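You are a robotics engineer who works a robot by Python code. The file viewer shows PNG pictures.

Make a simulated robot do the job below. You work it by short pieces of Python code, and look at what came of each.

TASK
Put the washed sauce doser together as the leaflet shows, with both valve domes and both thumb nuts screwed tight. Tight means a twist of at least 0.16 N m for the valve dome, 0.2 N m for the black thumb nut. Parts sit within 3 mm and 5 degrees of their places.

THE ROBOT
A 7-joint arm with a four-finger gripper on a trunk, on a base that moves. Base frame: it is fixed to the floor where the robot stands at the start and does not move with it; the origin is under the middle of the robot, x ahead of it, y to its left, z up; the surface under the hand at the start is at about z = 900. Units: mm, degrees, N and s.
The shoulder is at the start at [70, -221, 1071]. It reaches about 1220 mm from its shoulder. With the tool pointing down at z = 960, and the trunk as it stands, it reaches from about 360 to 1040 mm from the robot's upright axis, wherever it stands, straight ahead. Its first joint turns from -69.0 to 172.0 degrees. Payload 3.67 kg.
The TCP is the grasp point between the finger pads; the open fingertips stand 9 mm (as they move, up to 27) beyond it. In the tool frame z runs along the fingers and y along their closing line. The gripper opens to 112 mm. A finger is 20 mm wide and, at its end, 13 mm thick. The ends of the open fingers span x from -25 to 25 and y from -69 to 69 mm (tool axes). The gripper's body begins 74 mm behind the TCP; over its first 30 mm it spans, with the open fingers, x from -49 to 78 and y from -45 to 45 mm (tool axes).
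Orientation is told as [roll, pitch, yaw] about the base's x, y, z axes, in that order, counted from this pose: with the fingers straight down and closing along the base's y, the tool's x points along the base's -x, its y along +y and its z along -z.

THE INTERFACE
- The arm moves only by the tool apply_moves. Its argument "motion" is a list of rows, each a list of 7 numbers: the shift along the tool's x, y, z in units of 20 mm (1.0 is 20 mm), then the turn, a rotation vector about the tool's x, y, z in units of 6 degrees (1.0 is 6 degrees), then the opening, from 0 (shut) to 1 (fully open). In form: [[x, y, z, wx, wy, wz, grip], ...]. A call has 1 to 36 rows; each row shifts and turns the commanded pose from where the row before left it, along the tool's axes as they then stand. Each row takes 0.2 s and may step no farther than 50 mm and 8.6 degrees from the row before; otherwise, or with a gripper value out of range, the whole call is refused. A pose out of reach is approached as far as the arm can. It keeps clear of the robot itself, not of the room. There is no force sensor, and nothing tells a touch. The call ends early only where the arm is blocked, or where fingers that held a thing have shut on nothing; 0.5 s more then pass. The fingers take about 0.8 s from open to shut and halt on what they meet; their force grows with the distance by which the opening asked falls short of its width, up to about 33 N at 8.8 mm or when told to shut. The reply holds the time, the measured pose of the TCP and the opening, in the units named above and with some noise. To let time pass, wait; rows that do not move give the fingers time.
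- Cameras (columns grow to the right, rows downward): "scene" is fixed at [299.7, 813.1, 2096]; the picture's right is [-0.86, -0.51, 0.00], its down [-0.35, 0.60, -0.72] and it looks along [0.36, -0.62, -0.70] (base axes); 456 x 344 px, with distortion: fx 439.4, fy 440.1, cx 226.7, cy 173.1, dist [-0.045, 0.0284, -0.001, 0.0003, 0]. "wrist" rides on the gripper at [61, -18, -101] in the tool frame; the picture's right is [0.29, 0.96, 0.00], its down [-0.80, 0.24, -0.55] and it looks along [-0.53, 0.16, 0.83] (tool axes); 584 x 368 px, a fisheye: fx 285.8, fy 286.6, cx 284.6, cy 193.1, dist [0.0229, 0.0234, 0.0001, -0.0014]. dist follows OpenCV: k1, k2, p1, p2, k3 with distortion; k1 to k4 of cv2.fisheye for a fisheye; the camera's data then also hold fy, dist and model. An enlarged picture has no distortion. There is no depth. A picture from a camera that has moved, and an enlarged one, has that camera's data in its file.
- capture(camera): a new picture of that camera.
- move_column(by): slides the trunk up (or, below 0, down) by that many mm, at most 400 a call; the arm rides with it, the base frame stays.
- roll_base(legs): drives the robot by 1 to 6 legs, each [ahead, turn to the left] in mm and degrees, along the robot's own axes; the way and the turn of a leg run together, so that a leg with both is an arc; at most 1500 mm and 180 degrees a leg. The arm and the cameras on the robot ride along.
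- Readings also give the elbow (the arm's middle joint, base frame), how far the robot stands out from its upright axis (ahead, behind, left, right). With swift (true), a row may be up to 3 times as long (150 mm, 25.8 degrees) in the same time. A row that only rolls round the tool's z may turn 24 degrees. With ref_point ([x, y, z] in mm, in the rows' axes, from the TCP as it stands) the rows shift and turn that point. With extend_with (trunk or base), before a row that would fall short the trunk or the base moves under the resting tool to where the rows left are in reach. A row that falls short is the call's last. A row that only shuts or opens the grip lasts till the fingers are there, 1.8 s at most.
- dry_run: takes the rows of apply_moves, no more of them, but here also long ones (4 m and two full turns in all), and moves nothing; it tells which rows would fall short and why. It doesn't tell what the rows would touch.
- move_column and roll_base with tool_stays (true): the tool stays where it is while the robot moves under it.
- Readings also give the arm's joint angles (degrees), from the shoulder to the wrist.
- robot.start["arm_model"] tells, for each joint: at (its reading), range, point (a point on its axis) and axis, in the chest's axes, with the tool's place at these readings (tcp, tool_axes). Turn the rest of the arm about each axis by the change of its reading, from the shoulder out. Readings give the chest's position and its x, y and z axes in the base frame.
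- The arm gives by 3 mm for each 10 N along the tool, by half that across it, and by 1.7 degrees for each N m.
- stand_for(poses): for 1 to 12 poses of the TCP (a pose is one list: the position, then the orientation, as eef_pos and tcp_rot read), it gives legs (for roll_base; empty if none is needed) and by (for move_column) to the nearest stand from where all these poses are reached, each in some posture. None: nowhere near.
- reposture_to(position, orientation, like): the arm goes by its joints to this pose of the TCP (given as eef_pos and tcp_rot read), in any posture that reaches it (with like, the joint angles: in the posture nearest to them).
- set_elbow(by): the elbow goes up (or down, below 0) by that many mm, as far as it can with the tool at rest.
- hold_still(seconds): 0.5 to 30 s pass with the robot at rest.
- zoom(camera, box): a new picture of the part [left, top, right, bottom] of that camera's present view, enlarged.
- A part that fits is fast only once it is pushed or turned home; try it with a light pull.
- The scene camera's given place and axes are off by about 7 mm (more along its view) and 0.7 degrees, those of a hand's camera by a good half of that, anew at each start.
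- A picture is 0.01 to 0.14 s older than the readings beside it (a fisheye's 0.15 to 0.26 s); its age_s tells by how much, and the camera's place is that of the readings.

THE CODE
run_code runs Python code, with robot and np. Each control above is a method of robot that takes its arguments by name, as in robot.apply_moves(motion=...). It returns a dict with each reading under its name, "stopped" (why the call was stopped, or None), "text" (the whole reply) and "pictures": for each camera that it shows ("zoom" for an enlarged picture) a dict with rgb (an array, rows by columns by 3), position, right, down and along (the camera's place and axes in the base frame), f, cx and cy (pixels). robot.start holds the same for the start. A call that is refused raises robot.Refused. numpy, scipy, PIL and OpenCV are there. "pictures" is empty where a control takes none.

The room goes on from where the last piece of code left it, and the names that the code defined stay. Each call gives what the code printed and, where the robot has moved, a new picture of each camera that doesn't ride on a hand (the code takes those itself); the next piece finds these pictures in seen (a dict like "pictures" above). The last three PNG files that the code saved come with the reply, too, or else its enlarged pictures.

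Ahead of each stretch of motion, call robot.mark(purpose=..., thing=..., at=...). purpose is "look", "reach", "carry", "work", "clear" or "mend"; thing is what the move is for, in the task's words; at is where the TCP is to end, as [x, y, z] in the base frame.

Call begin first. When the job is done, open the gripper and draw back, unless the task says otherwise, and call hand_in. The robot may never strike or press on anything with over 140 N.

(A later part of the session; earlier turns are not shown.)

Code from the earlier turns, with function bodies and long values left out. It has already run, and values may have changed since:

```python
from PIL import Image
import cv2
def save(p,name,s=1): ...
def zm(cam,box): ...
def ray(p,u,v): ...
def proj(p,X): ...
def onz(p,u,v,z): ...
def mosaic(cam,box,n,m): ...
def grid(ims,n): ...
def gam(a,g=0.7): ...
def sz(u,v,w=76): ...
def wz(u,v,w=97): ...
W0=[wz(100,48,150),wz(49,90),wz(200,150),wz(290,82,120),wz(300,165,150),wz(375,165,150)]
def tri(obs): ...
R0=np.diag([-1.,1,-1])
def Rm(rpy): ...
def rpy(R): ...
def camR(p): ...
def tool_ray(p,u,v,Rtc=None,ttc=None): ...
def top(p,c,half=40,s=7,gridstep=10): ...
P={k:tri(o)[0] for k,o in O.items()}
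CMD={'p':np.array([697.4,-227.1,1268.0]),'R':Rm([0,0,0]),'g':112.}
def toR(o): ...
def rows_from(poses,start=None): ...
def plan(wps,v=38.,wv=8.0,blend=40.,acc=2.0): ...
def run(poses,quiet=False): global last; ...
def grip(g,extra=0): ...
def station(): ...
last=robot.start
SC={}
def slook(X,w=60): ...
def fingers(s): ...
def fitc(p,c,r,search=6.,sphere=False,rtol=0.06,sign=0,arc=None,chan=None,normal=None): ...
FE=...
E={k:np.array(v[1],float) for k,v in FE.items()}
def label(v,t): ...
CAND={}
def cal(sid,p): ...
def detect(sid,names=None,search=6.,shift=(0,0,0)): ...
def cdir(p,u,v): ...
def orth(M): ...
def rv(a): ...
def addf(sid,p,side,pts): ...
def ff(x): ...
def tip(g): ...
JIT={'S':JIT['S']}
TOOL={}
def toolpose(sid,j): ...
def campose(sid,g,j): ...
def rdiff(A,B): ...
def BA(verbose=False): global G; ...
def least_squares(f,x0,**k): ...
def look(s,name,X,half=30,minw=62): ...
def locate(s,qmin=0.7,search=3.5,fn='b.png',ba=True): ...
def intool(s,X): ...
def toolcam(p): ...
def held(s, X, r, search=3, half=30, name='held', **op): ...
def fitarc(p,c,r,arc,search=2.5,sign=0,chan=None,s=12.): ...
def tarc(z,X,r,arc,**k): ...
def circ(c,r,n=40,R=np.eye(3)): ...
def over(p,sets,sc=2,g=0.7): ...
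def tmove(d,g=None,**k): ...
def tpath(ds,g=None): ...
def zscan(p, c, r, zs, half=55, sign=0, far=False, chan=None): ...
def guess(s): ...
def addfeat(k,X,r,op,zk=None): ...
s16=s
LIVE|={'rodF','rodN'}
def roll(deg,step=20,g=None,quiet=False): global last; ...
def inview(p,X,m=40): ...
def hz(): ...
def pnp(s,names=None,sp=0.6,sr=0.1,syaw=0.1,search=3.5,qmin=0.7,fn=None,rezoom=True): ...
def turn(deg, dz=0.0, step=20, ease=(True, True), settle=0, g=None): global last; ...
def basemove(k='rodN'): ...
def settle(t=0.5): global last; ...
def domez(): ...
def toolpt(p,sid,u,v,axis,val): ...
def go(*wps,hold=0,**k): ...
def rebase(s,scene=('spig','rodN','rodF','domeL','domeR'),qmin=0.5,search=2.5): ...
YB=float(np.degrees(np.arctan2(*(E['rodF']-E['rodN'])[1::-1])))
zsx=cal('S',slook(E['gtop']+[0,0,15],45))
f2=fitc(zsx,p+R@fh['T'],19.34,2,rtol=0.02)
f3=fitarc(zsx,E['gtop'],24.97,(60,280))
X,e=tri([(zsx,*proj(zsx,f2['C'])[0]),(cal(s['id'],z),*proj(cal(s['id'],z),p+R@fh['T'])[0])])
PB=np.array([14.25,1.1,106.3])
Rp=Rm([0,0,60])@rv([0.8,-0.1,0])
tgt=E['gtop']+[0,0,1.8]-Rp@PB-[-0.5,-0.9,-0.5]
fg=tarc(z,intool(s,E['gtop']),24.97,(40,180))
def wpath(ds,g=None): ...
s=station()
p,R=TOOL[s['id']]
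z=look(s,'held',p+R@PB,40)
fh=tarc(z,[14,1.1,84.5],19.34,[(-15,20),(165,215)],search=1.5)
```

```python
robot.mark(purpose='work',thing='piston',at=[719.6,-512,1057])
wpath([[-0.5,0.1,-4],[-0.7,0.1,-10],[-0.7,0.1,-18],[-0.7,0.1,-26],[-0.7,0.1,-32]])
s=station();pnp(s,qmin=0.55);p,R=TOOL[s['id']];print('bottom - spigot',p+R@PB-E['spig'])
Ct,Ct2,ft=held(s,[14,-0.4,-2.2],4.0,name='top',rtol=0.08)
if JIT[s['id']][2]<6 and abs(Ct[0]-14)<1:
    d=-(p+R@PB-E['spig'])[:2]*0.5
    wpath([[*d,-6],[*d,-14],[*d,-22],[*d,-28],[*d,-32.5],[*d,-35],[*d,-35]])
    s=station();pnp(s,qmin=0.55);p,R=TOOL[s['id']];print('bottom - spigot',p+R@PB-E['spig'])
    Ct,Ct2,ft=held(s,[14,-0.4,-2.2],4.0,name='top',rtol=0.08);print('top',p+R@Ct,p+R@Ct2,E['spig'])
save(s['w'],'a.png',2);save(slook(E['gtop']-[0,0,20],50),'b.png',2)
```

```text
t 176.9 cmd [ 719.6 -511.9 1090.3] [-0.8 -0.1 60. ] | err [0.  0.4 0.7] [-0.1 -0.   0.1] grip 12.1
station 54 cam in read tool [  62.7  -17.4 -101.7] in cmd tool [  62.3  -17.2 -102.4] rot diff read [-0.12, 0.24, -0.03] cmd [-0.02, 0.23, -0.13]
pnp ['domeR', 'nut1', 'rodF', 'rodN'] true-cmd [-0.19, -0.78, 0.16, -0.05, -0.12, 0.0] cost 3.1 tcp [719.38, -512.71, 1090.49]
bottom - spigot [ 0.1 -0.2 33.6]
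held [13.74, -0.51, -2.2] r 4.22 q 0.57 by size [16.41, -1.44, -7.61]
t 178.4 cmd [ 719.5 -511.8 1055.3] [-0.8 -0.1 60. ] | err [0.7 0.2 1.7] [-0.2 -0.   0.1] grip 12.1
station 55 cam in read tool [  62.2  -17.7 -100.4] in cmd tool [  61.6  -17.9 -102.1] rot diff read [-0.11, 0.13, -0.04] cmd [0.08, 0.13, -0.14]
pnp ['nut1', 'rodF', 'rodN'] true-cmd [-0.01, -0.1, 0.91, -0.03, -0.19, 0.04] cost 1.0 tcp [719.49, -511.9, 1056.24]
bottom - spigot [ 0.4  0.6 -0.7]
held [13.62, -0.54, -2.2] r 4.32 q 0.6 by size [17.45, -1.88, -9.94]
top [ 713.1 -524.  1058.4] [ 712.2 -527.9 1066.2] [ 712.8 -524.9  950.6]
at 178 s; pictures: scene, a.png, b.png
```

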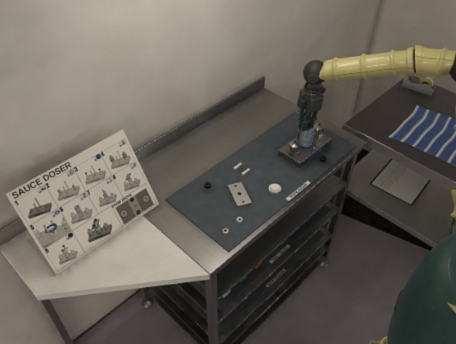

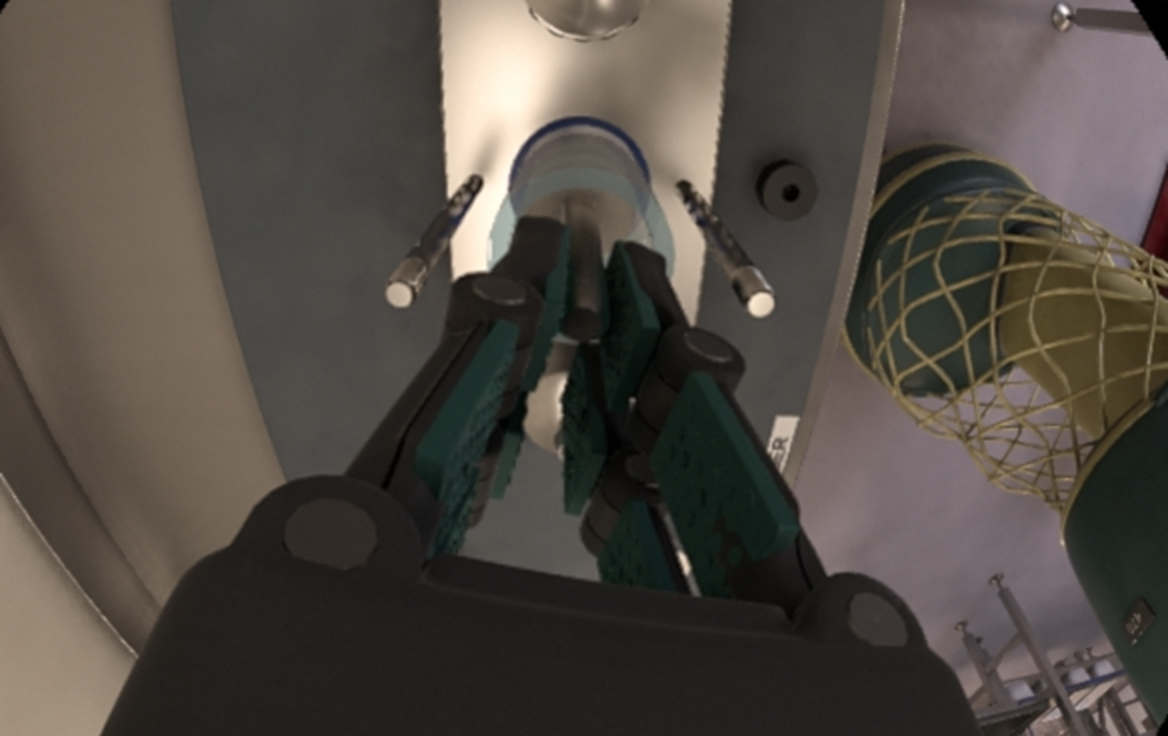

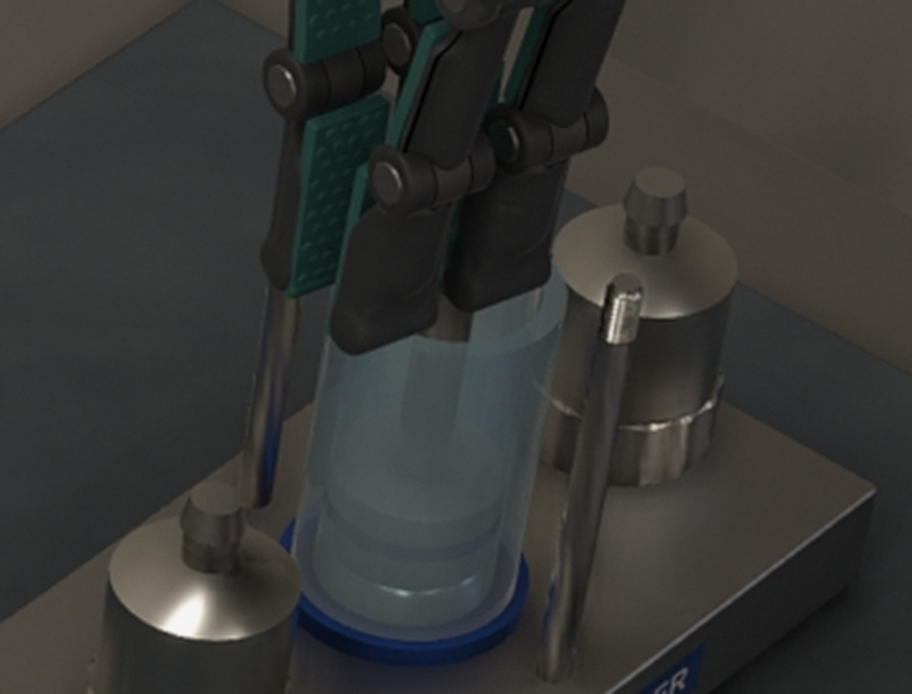

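```python
wpath([[0,0,-1.5],[0,0,-1.5],[0,0,-1.5]])
s=station();pnp(s,qmin=0.55)
robot.mark(purpose='clear',thing='piston',at=[719.5,-512,1120])
grip(24,extra=2)
addfeat('ptop',[*E['spig'][:2],1058.3],4.0,{'rtol':0.04});LIVE.discard('ptop')
s=station();pnp(s,qmin=0.55);look(s,'ptop',E['ptop']);SC['ptop']=slook(E['ptop']);vs=detect(s['id'],['ptop'],2.5)+detect('S',['ptop'],2.5)
print([(CAND[i,'ptop']['C'],CAND[i,'ptop']['r'],CAND[i,'ptop']['q']) for i in (s['id'],'S')])
zz=E['ph2'][2];cs=[onz(cal(0,W0[4]),*q,zz) for q in ((147,231),(353,106),(409,203),(210,316))]
u=(E['ph3']-E['ph1']);print(np.linalg.norm(u));u/=np.linalg.norm(u);n=np.array([-u[1],u[0],0]);YP=float(np.degrees(np.arctan2(u[1],u[0])))
print(YP,E['ph2'],[(round((c-E['ph2'])@u,1),round((c-E['ph2'])@n,1)) for c in cs])
zd=cal(16,s16['z']['domebody']);c=onz(zd,839/2,758/2,zz);o,d=ray(zd,795/2,718/2);t=((c-o)[:2]@d[:2])/(d[:2]@d[:2]);print('plate bottom',o+t*d,c)
Image.fromarray(grid(vs,2)).save('a.png')
```

```text
t 179.1 cmd [ 719.5 -511.8 1053.8] [-0.8 -0.1 60. ] | err [0.8 0.1 3.2] [-0.1 -0.   0.1] grip 12.1
station 56 cam in read tool [  62.1  -17.7 -100.3] in cmd tool [  61.6  -18.3 -103.5] rot diff read [-0.11, 0.13, -0.05] cmd [-0.01, 0.13, -0.14]
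pnp ['nut1', 'rodF', 'rodN'] true-cmd [0.1, -0.06, 2.44, -0.09, -0.1, 0.02] cost 1.3 tcp [719.6, -511.87, 1056.27]
t 180.1 cmd [ 719.5 -511.8 1053.8] [-0.8 -0.1 60. ] | err [-0.8  0.  -0.4] [-0.1 -0.   0.1] grip 23.7
station 57 cam in read tool [  62.1  -18.9 -102.5] in cmd tool [  62.4  -18.2 -102.1] rot diff read [-0.12, 0.18, -0.02] cmd [-0.02, 0.18, -0.12]
pnp ['domeL', 'nut1', 'rodF', 'rodN'] true-cmd [-0.21, 0.11, -0.22, -0.06, -0.06, -0.02] cost 2.8 tcp [719.29, -511.7, 1053.61]
[(array([ 713.4, -524.1, 1058.3]), np.float64(4.249517461690029), np.float64(0.5666666666666667)), (array([ 711.7, -528. , 1058.3]), np.float64(3.8310636789824697), np.float64(0.24444444444444444))]
84.00775653705044
138.9798985369031 [ 819.  -166.5  916.3] [(np.float64(-54.7), np.float64(26.8)), (np.float64(55.2), np.float64(26.8)), (np.float64(55.0), np.float64(-26.9)), (np.float64(-54.7), np.float64(-27.0))]
plate bottom [ 842.6 -223.1  907.1] [ 842.6 -223.1  916.3]
at 180 s; pictures: scene, a.png
```

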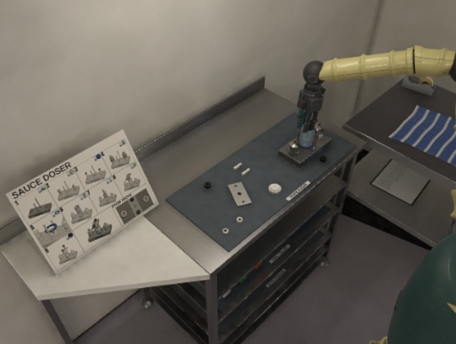

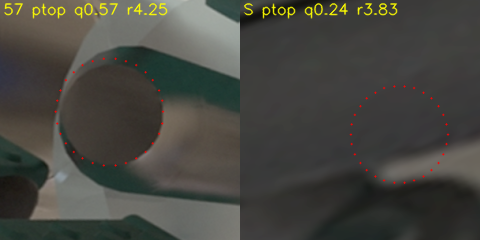

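```python
Q=E['ph2'];tg=Q[:2]-[0.4,0.5]
robot.mark(purpose='reach',thing='top plate',at=[Q[0],Q[1],935])
go(([*CMD['p'][:2],1125],62,24),([*tg,1050],132,72),([*tg,935.2],YP,72),v=40,blend=28,hold=3)
s=station();pnp(s,qmin=0.6);print([intool(s,E[k]) for k in ('ph1','ph2','ph3')])
save(s['w'],'a.png',2);save(slook(E['spig']+[0,0,50],60),'c.png',1.5)
print([(k,basemove(k).round(2).tolist(),CAND['S',k]['q'].round(2),CAND['S',k]['r'].round(2)) for k in ('rodN','rodF','ptop','gtop')])
```

```text
t 184.3 cmd [ 818.6 -167.   935.2] [  0.   0. 139.] | err [0.5 0.9 1.3] [0.  0.  0.1] grip 71.0
station 58 cam in read tool [  61.5  -17.6 -101.8] in cmd tool [  61.2  -18.8 -103.1] rot diff read [-0.11, 0.1, -0.07] cmd [-0.11, 0.1, -0.19]
pnp ['nut2', 'ph1', 'ph2', 'ph3'] true-cmd [0.71, 0.47, 1.29, 0.01, -0.01, 0.06] cost 3.5 tcp [819.32, -166.5, 936.49]
[array([41.7,  0.2, 20.1]), array([-0.2,  0.2, 20.2]), array([-42.3,   0.1,  20.1])]
[('rodN', [-0.03, -0.1], np.float64(0.63), np.float64(2.79)), ('rodF', [-0.67, -1.36], np.float64(0.37), np.float64(2.79)), ('ptop', [-1.16, -3.78], np.float64(0.28), np.float64(4.15)), ('gtop', [0.05, 0.11], np.float64(0.44), np.float64(24.98))]
at 184 s; pictures: scene, a.png, c.png
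```

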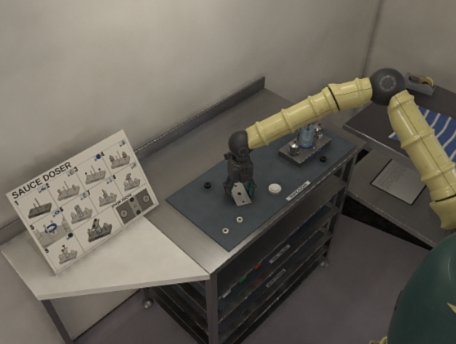

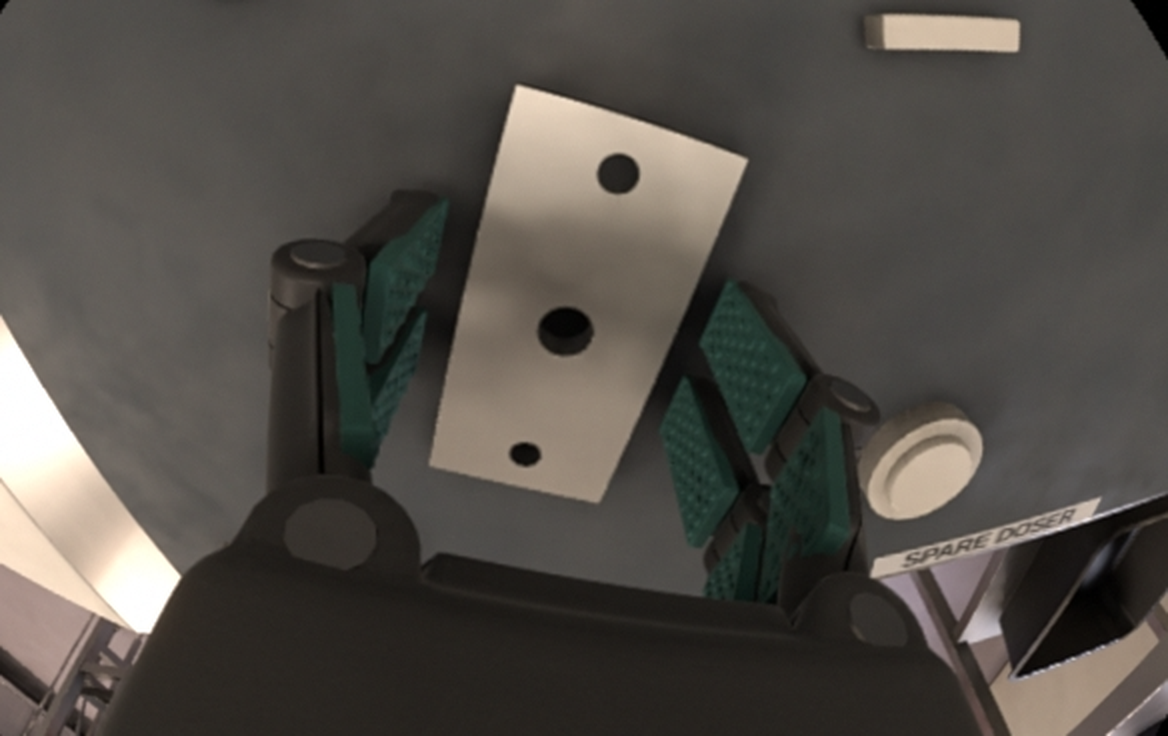

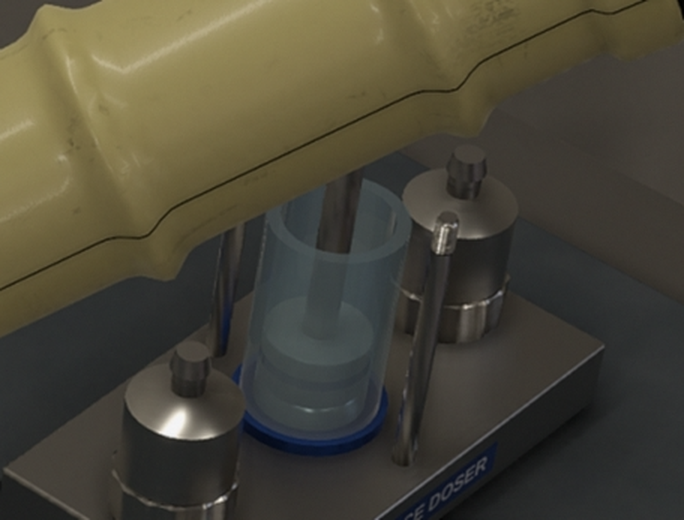

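```python
addfeat('stand',[719.4,-258.2,920.4],15.92,{'rtol':0.03});look(s,'stand',E['stand']);detect(s['id'],['stand'],2);print(CAND[s['id'],'stand'])
LIVE-={'ph1','ph2','ph3'}
tpath([[0,0,1.5]],62);grip(0)
def platepose(s,z=18.6):
    return [held(s,[x,0,z],r,name='h%d'%i,sign=-1,rtol=0.04)[1] for i,(x,r) in enumerate(((42,4.79),(0,7.19),(-42,4.79)))]
s=station();hs=platepose(s)
assert 51<last['grip_width']<57
Q=E['spig'];tg=Q[:2]+[0.5,1.2]
robot.mark(purpose='carry',thing='top plate',at=[Q[0],Q[1],1051])
go(([*CMD['p'][:2],1080],YP),([*tg,1150],YB+180),([*tg,1094],YB+180),v=38,blend=40,hold=3)
s=station();pnp(s,qmin=0.6,fn='b.png');print([intool(s,E[k]) for k in ('rodF','ptop','rodN')])
hs=platepose(s)
save(s['w'],'a.png',2);save(slook(E['ptop'],50),'c.png',2)
```

```text
{'d': array([0.6, 0.2, 0.8]), 'a': np.float64(0.07473163232423068), 'q': np.float64(0.6777777777777778), 'C': array([ 719.3, -258.4,  920.4]), 'r': np.float64(15.921136104178226)}
t 185.0 cmd [ 818.6 -167.   933.7] [  0.   0. 139.] | err [1.9 0.8 1.1] [ 0.  -0.1  0.1] grip 62.0
t 186.2 cmd [ 818.6 -167.   933.7] [  0.   0. 139.] | err [1.9 0.6 1. ] [ 0.  -0.1  0.1] grip 53.9
station 59 cam in read tool [  60.8  -15.3 -101.1] in cmd tool [  62.   -17.1 -102. ] rot diff read [-0.1, 0.18, -0.06] cmd [-0.1, 0.08, -0.18]
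held [41.79, 0.13, 18.6] r 4.87 q 1.0 by size [42.2, -0.2, 16.43]
held [-0.48, 0.07, 18.6] r 7.21 q 1.0 by size [-0.25, 0.0, 18.16]
held [-42.7, 0.06, 18.6] r 4.81 q 1.0 by size [-42.33, 0.0, 18.17]
t 190.2 cmd [ 713.3 -523.7 1094. ] [  0.    0.  165.2] | err [-1.4 -0.8 -1.3] [-0.2  0.3  0.1] grip 53.9
station 60 cam in read tool [  62.1  -18.  -101.1] in cmd tool [  60.4  -16.7 -100.2] rot diff read [-0.27, 0.07, -0.13] cmd [-0.07, 0.37, -0.23]
pnp ['domeL', 'domeR', 'stand'] true-cmd [-0.06, -1.55, -1.42, 0.07, -0.22, 0.11] cost 3.3 tcp [713.2, -525.28, 1092.58]
[array([41.3, -0. , 46.3]), array([-0.6, -0.2, 34.3]), array([-42.7,  -0.2,  46. ])]
held [41.87, 0.08, 18.6] r 4.9 q 1.0 by size [42.41, -0.35, 15.71]
held [-0.42, 0.04, 18.6] r 7.26 q 0.93 by size [0.21, -0.14, 17.39]
held [-42.66, 0.04, 18.6] r 4.84 q 0.96 by size [-41.54, -0.16, 17.3]
at 190 s; pictures: scene, b.png, a.png, c.png
```

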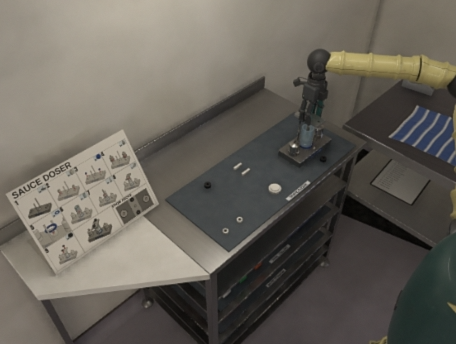

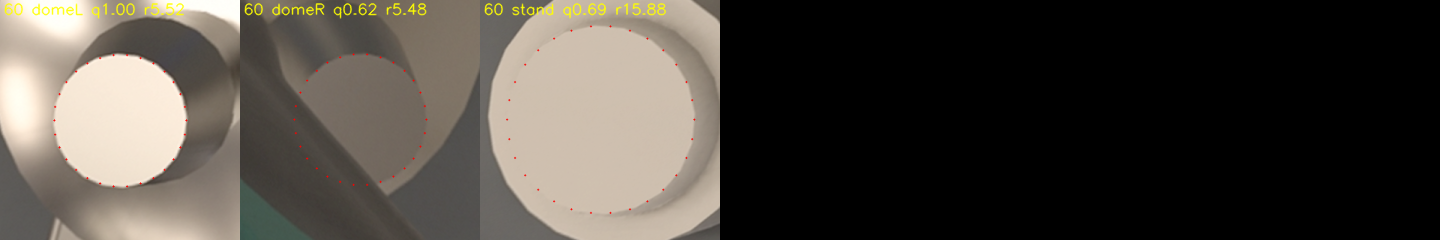

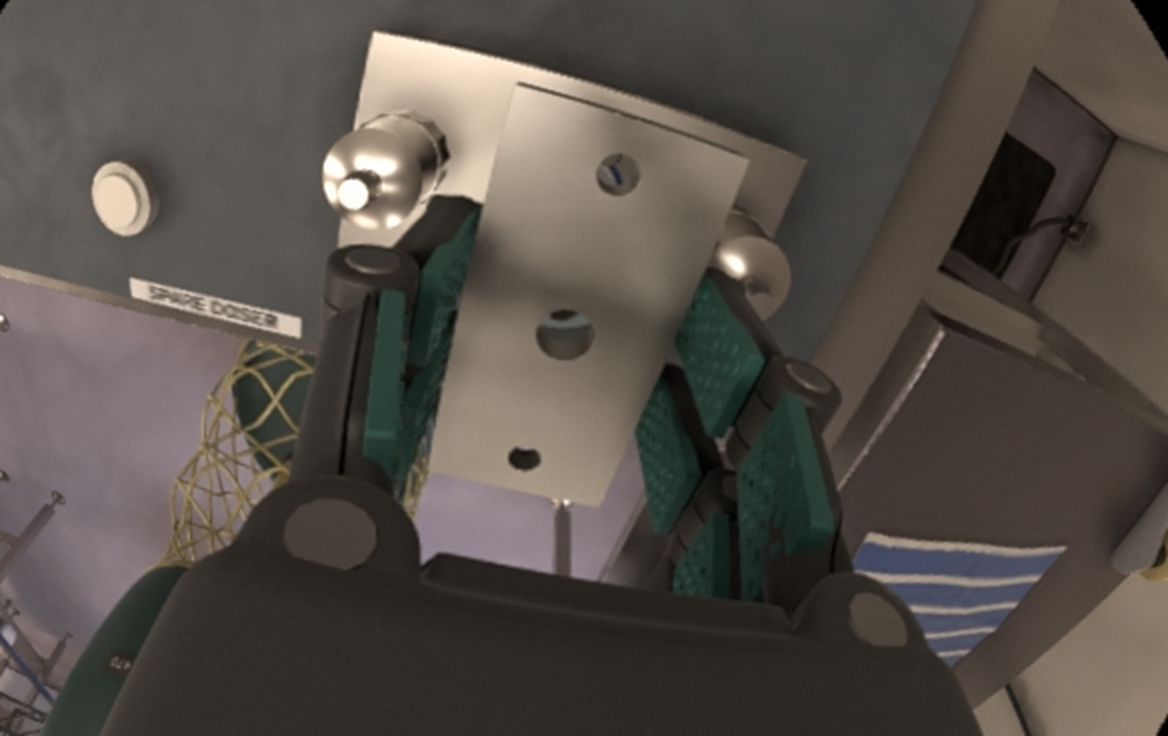

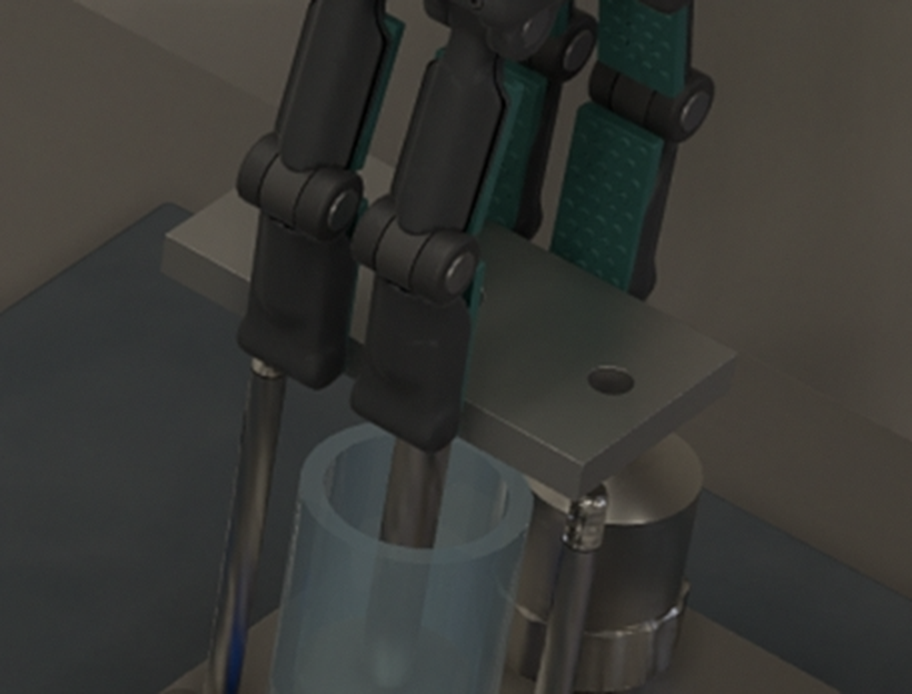

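```python
go(([712.9,-524.1,1076.3],YB+180-0.1),v=6,hold=2)
s=station();pnp(s,qmin=0.55);Ts=[intool(s,E[k]) for k in ('rodF','ptop','rodN')];print(Ts)
hs=platepose(s,17.8)
f=tarc(s['z']['h0'],Ts[0],3.0,(0,360),search=2)
Image.fromarray(gam(grid([s['z']['h0'],s['z']['h1']],2))).save('a.png')
```

```text
t 191.7 cmd [ 712.9 -524.1 1076.3] [  0.    0.  165.1] | err [ 0.7 -0.4 -1.1] [-0.2  0.3  0.2] grip 53.9
station 61 cam in read tool [  61.6  -18.6 -101.8] in cmd tool [  61.8  -18.2 -101.1] rot diff read [-0.17, 0.07, -0.12] cmd [0.03, 0.37, -0.32]
pnp ['domeL', 'domeR', 'stand'] true-cmd [0.74, -0.39, -0.57, 0.06, -0.22, 0.21] cost 0.9 tcp [713.64, -524.49, 1075.73]
[array([41.2,  0.8, 29.4]), array([-0.8,  0.7, 17.4]), array([-42.8,   0.7,  29.2])]
held [41.96, -0.04, 17.8] r 4.88 q 1.0 by size [42.38, -0.37, 15.6]
held [0.01, -0.04, 17.8] r 7.16 q 0.94 by size [-0.27, 0.04, 18.34]
held [-41.96, -0.08, 17.8] r 4.81 q 0.97 by size [-41.56, -0.15, 17.34]
arc r 3.0 [41.27, 0.7, 29.43] q 0.65
at 192 s; pictures: scene, a.png
```

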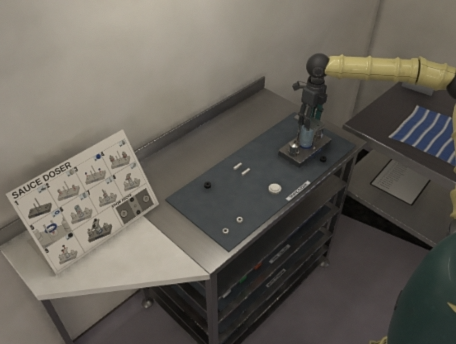

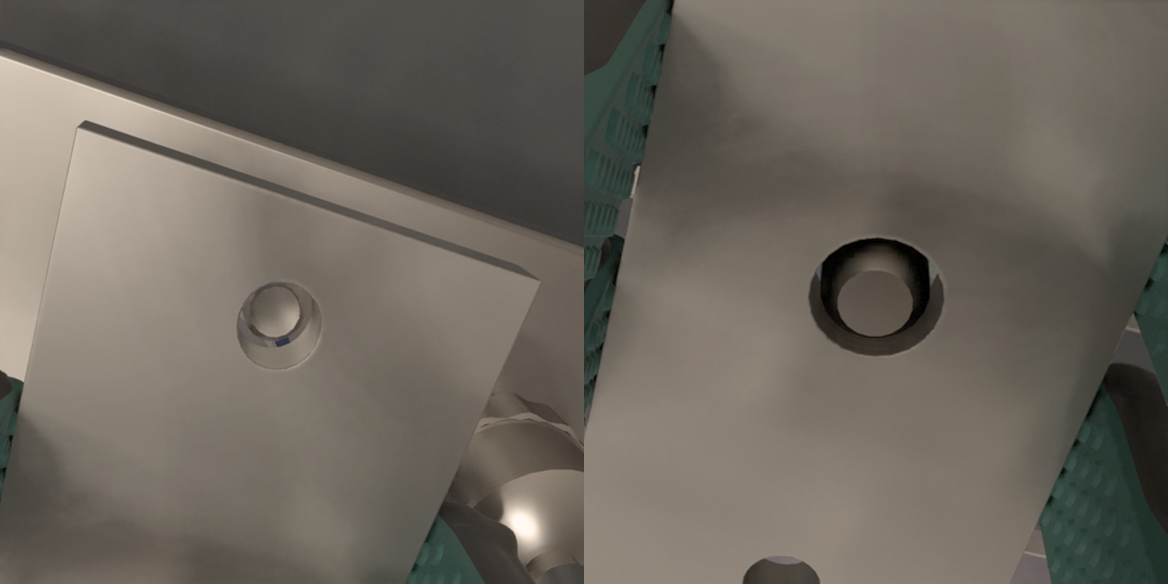

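```python
tpath([[-0.45,0.45,1],[-0.45,0.45,3],[-0.45,0.45,5],[-0.45,0.45,7.5]])
s=station();pnp(s,qmin=0.55);Ts=[intool(s,E[k]) for k in ('rodF','rodN')];print(Ts);hs=platepose(s,17.8)
if JIT[s['id']][2]<2.5 and abs(hs[1][2]-17.8)<1.5:
    c=(Ts[0]+Ts[1])[:2]/2*0.5;d=CMD['p'][2]-(1022.2+27.8-2.2)
    tpath([[*c,d*k] for k in (0.18,0.42,0.66,0.86,1,1,1)])
    s=station();pnp(s,qmin=0.55);Ts=[intool(s,E[k]) for k in ('rodF','rodN')];print(Ts);hs=platepose(s,17.8)
save(s['w'],'a.png',2);save(slook(E['gtop'],50),'c.png',2)
```

```text
t 193.0 cmd [ 712.3 -524.4 1068.8] [  0.    0.  165.1] | err [-0.2 -1.1  0.3] [-0.1  0.3  0.2] grip 53.9
station 62 cam in read tool [  62.9  -20.2 -100.1] in cmd tool [  62.3  -19.1 -100.8] rot diff read [-0.25, 0.06, -0.18] cmd [-0.15, 0.36, -0.38]
pnp ['domeL', 'rodF', 'stand'] true-cmd [1.16, -1.21, -0.63, 0.04, -0.24, 0.21] cost 3.0 tcp [713.51, -525.63, 1068.17]
[array([41. , -0.3, 21.9]), array([-43. ,  -0.5,  21.6])]
held [42.0, -0.02, 17.8] r 4.83 q 0.96 by size [42.19, -0.17, 16.81]
held [-0.04, -0.07, 17.8] r 7.21 q 0.6 by size [0.17, -0.13, 17.39]
held [-41.97, -0.08, 17.8] r 4.81 q 1.0 by size [-41.61, -0.14, 17.38]
t 194.4 cmd [ 711.9 -524.1 1047.8] [  0.    0.  165.1] | err [-0.3  0.2  3.2] [-0.1  0.2  0.2] grip 53.9
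station 63 cam in read tool [  62.4  -16.9 -100.5] in cmd tool [  61.7  -17.  -103.9] rot diff read [-0.14, 0.1, -0.08] cmd [-0.04, 0.3, -0.28]
pnp ['domeL', 'rodN', 'stand'] true-cmd [0.56, -0.41, 2.47, -0.0, -0.12, 0.19] cost 1.4 tcp [712.49, -524.49, 1050.27]
[array([42.4,  0.4,  3.9]), array([-41.6,   0.3,   3.8])]
held [41.95, 0.01, 17.8] r 4.89 q 0.63 by size [42.45, -0.39, 15.17]
held [0.02, -0.05, 17.8] r 7.19 q 0.6 by size [0.06, -0.06, 17.72]
held [-42.0, -0.04, 17.8] r 4.83 q 0.69 by size [-41.04, -0.21, 16.69]
at 194 s; pictures: scene, a.png, c.png
```

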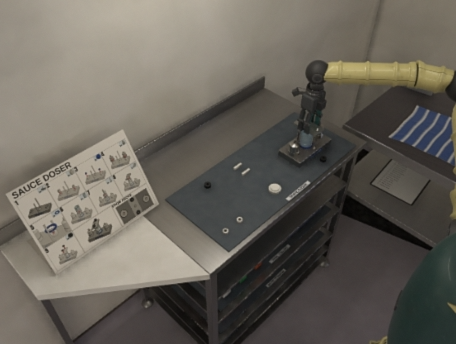

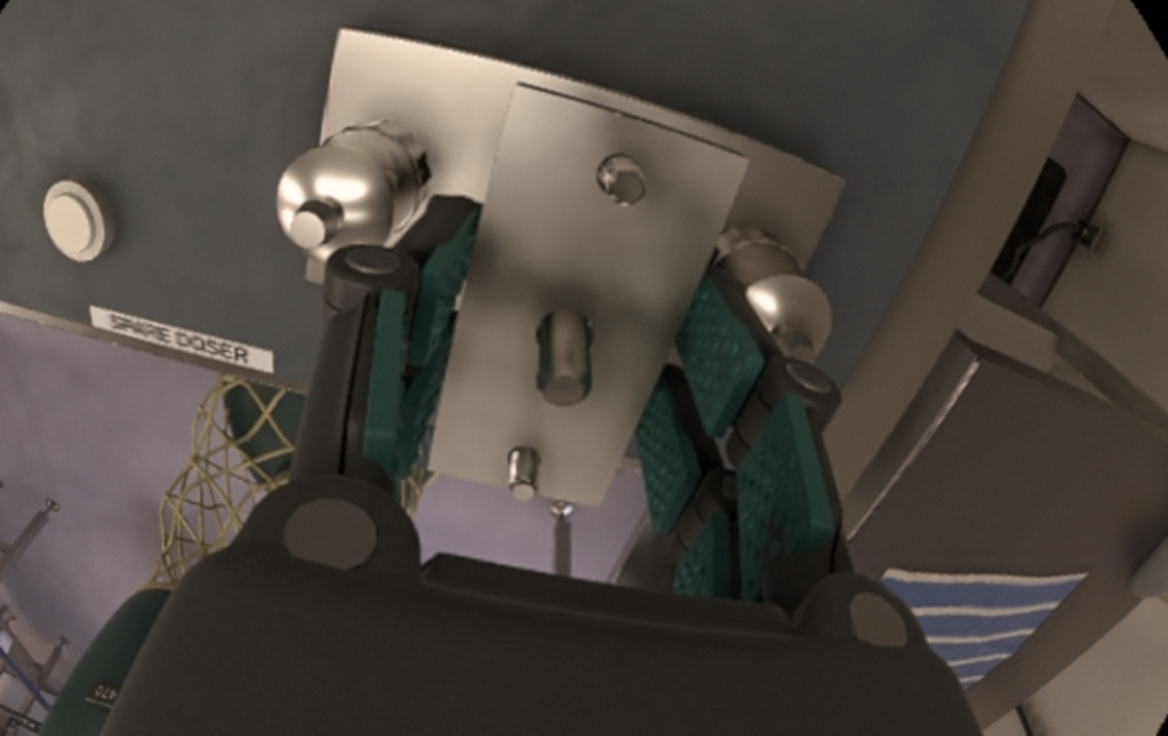

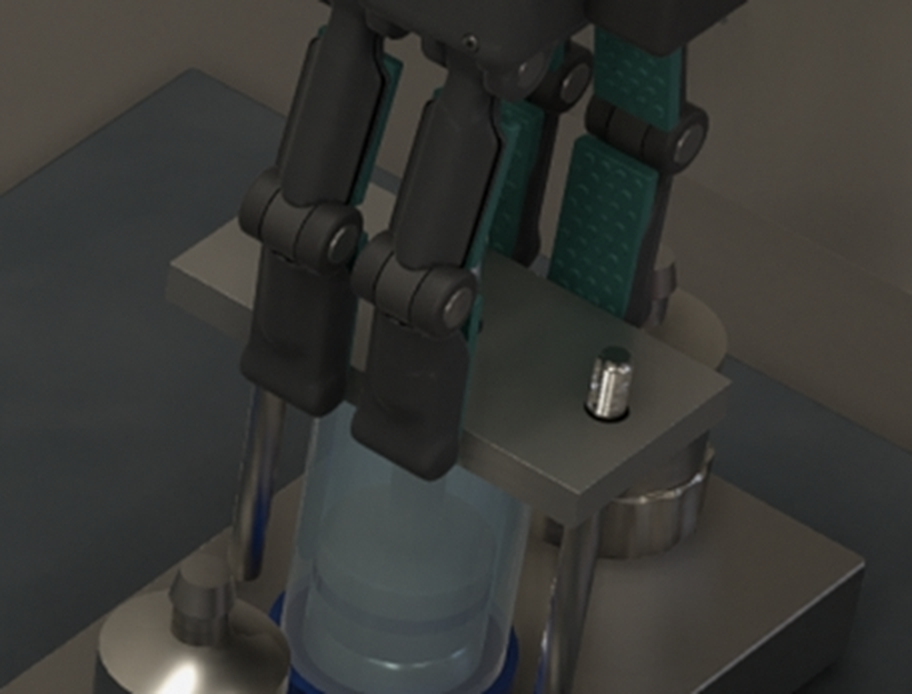

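```python
robot.mark(purpose='clear',thing='top plate',at=[712,-524,1110])
run([(CMD['p']+[0,0,1.5],CMD['R'],66)]*2)
Q=E['nut2'];tg=Q[:2]-[0.5,0.7]
robot.mark(purpose='reach',thing='first black thumb nut',at=[Q[0],Q[1],941])
go(([*CMD['p'][:2],1125],YB+180,66),([*tg,1040],155,42),([*tg,940.5],155,42),v=42,blend=28,hold=2)
s=station();pnp(s,qmin=0.6);T=intool(s,E['nut2']);print(T)
z=look(s,'held',E['nut2'],25);Image.fromarray(grid([gam(z['rgb'],0.5),top(cal(s['id'],z),E['nut2'],20,14,5)],2)).save('a.png')
Image.fromarray(over(cal('S',slook(E['nut1'],24)),[circ(E['nut1'],13),circ(E['nut1']-[0,0,12],13),circ(E['nut1']-[0,0,17],8)],g=0.5)).save('b.png')
save(slook(E['gtop'],60),'c.png',1.5);print(E['nut1'],E['nut2'],last['joint angles'])
```

```text
t 195.4 cmd [ 711.9 -524.1 1049.3] [  0.    0.  165.1] | err [1.7 0.1 0.6] [-0.2  0.2  0.2] grip 65.7
t 199.4 cmd [ 941.4 -143.5  940.5] [  0.   0. 155.] | err [-0.1  1.2 -0.9] [0.  0.2 0.1] grip 41.5
station 64 cam in read tool [  61.1  -17.7 -102.1] in cmd tool [  60.2  -18.9 -101.4] rot diff read [-0.11, 0.17, -0.18] cmd [-0.11, 0.37, -0.28]
pnp ['nut2'] true-cmd [0.25, 0.2, -1.07, -0.11, -0.18, 0.12] cost 2.6 tcp [941.62, -143.25, 939.43]
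[-0.  -0.6 16. ]
[ 623.1 -499.9  923.5] [ 941.9 -142.8  923.5] [118.4, 17.3, 43.3, 66.3, -48.2, -71.6, -124.8]
at 199 s; pictures: scene, a.png, b.png, c.png
```

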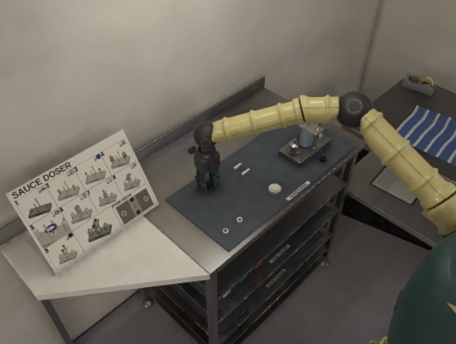

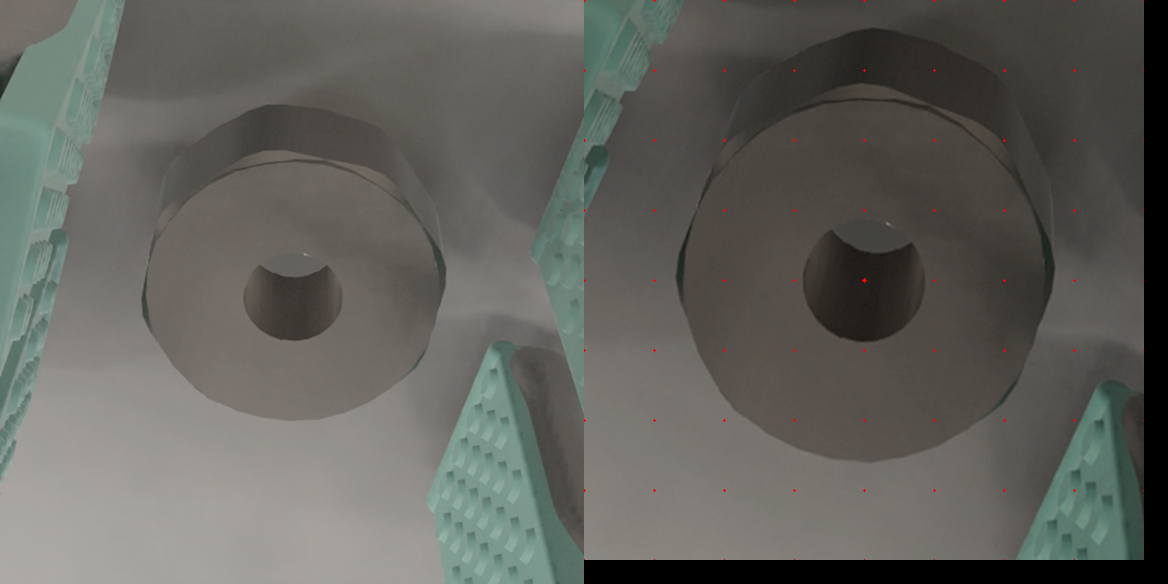

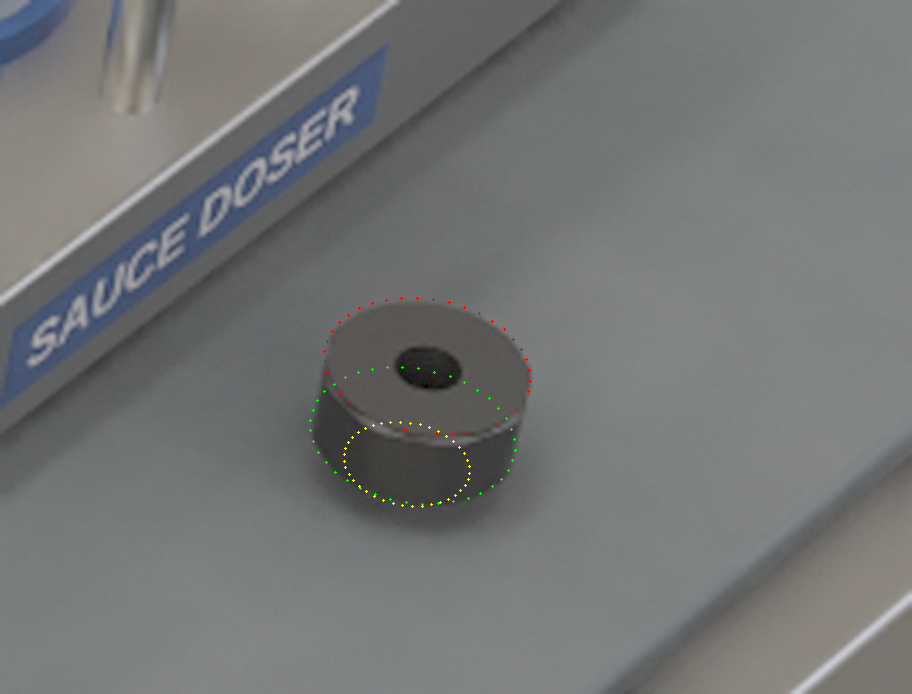

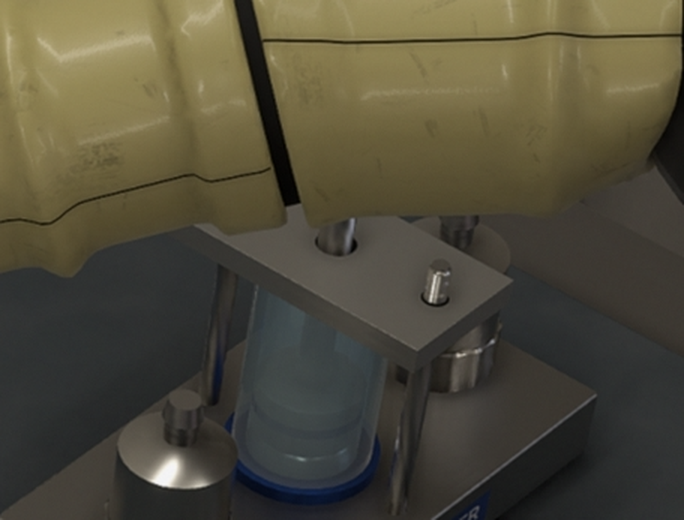

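```python
LIVE.discard('nut2')
tpath([[0,-0.4,0]],33);grip(0)
s=station();C,C2,f=held(s,[0,0,16],4.29,sign=-1)
assert 20<last['grip_width']<28
Q=E['rodF'];tg=Q[:2]+[0.4,1.2]
robot.mark(purpose='carry',thing='first black thumb nut',at=[Q[0],Q[1],1074])
go(([*CMD['p'][:2],1070],155),([*tg,1140],YB+180),([*tg,1085],YB+180),v=40,blend=40,hold=3)
s=station();pnp(s,qmin=0.6,fn='b.png');T=intool(s,E['rodF']);print(T)
C,C2,f=held(s,[0,0,16],4.29,sign=-1);held(s,[0,0,16],12.6,rtol=0.03)
FE['ptop'][3]['rtol']=0.02;look(s,'ptop',E['ptop']);detect(s['id'],['ptop'],2.5);print(CAND[s['id'],'ptop'])
save(s['w'],'a.png',2);save(slook(E['rodF'],40),'c.png',2)
```

```text
t 200.0 cmd [ 941.5 -143.1  940.5] [  0.   0. 155.] | err [-0.3  1.3 -0.4] [0.  0.2 0.1] grip 32.6
t 200.7 cmd [ 941.5 -143.1  940.5] [  0.   0. 155.] | err [-2.   1.6 -0.3] [0.  0.1 0.1] grip 25.2
station 65 cam in read tool [  61.4  -17.  -101. ] in cmd tool [  58.7  -17.7 -100.8] rot diff read [-0.05, 0.22, -0.31] cmd [-0.05, 0.32, -0.41]
held [1.36, -0.08, 16.0] r 4.34 q 0.62 by size [2.12, -0.3, 14.54]
t 204.8 cmd [ 753.8 -534.5 1085. ] [  0.    0.  165.2] | err [ 2.  -0.3 -1.3] [ 0.   0.1 -0. ] grip 25.2
station 66 cam in read tool [  60.4  -18.4 -103. ] in cmd tool [  62.2  -18.6 -101.8] rot diff read [0.01, 0.01, -0.15] cmd [0.01, 0.11, -0.15]
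pnp ['domeL', 'rodN', 'stand'] true-cmd [1.42, -0.2, -0.54, 0.06, 0.0, 0.03] cost 0.4 tcp [755.19, -534.69, 1084.46]
[-1.5  1.5 38. ]
held [1.25, -0.07, 16.0] r 4.29 q 0.66 by size [1.21, -0.05, 16.09]
held [1.47, -0.0, 16.0] r 12.91 q 0.51 by size [3.02, -0.45, 13.04]
{'d': array([-0.1,  0.1,  1. ]), 'a': np.float64(0.02317691817456677), 'q': np.float64(0.8666666666666667), 'C': array([ 713.2, -524.4, 1058.3]), 'r': np.float64(4.017315919170557)}
at 205 s; pictures: scene, b.png, a.png, c.png
```

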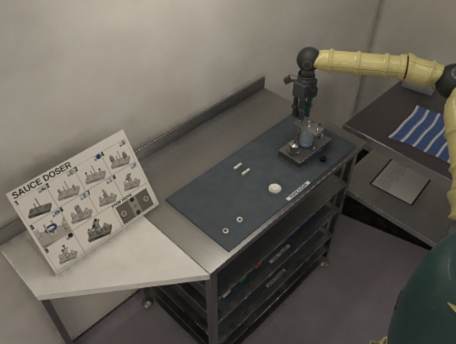

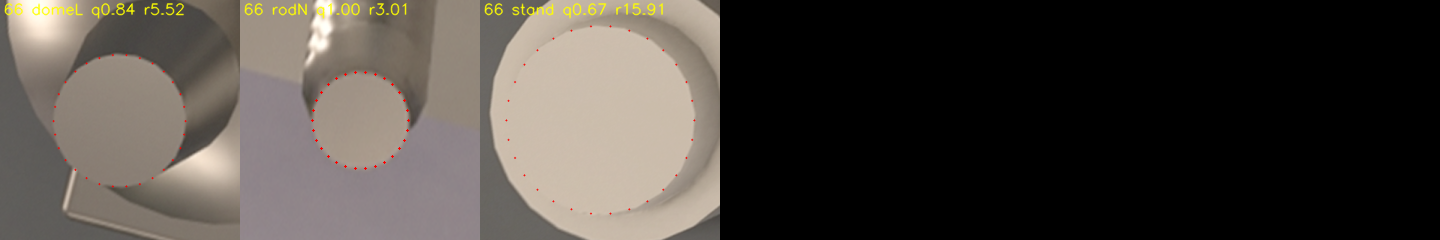

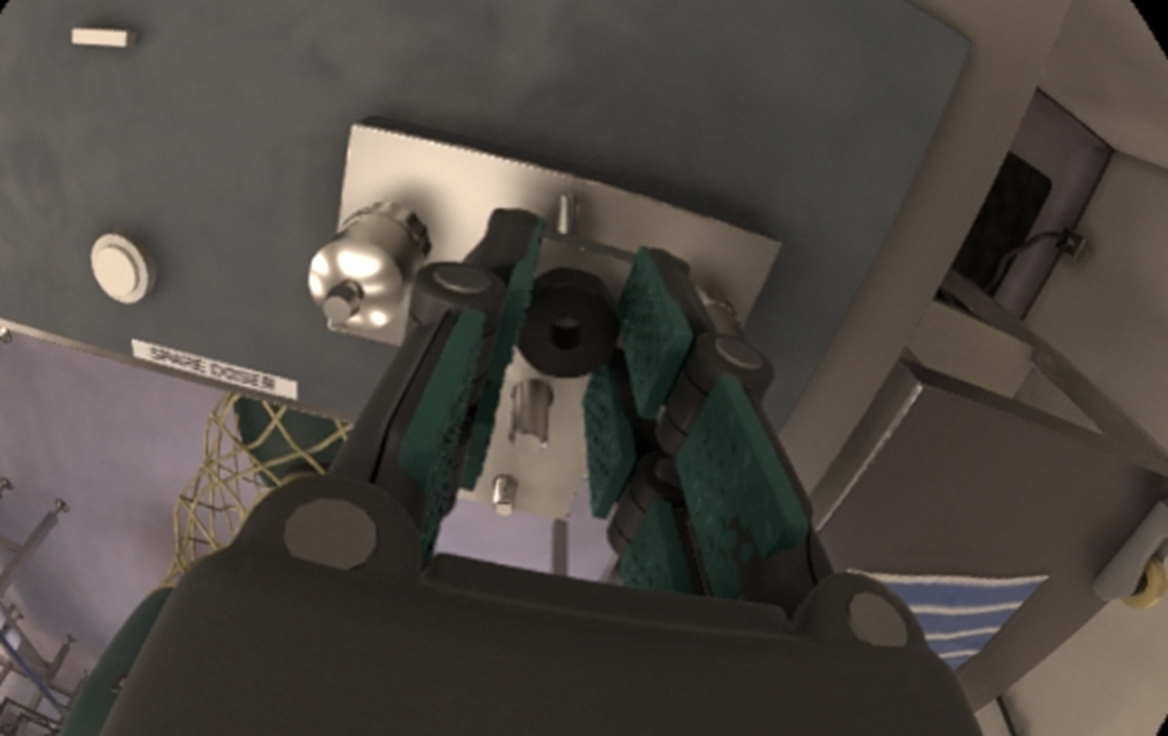

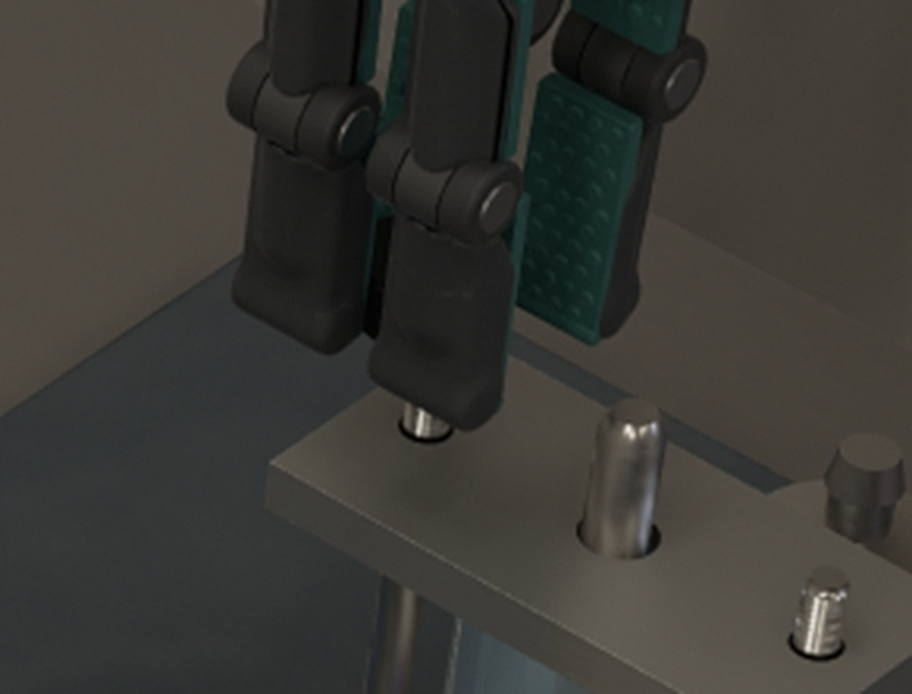

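```python
E['ptop']=CAND[s['id'],'ptop']['C'].copy();P['ptop']=E['ptop'].copy();print(np.linalg.norm((E['ptop']-E['rodF'])[:2]),np.linalg.norm((E['ptop']-E['rodN'])[:2]))
p,R=TOOL[s['id']];z=look(s,'tips',p+R@[5,0,20],48);q=toolcam(z)
im=top(q,R0@[0,0,21.],40,12,5)
for r in (33,35): cv2.circle(im,(480,480),r*12,(255,255,0),1)
Image.fromarray(gam(im,0.8)).save('a.png')
zz=cal('S',slook(p+R@[0,0,20],26))
def box(z,g): return np.array([p+R@[sx*x,sy*y,z] for sx in(1,-1) for sy in(1,-1) for x,y in [(25,g/2+k) for k in np.linspace(0,13,6)]+[(k,g/2+13) for k in np.linspace(5,25,8)]])
Image.fromarray(over(zz,[box(21,25.2)],sc=2.5,g=0.55)).save('b.png')
```

```text
41.78029289204879 42.248959236926126
at 205 s; pictures: a.png, b.png
```

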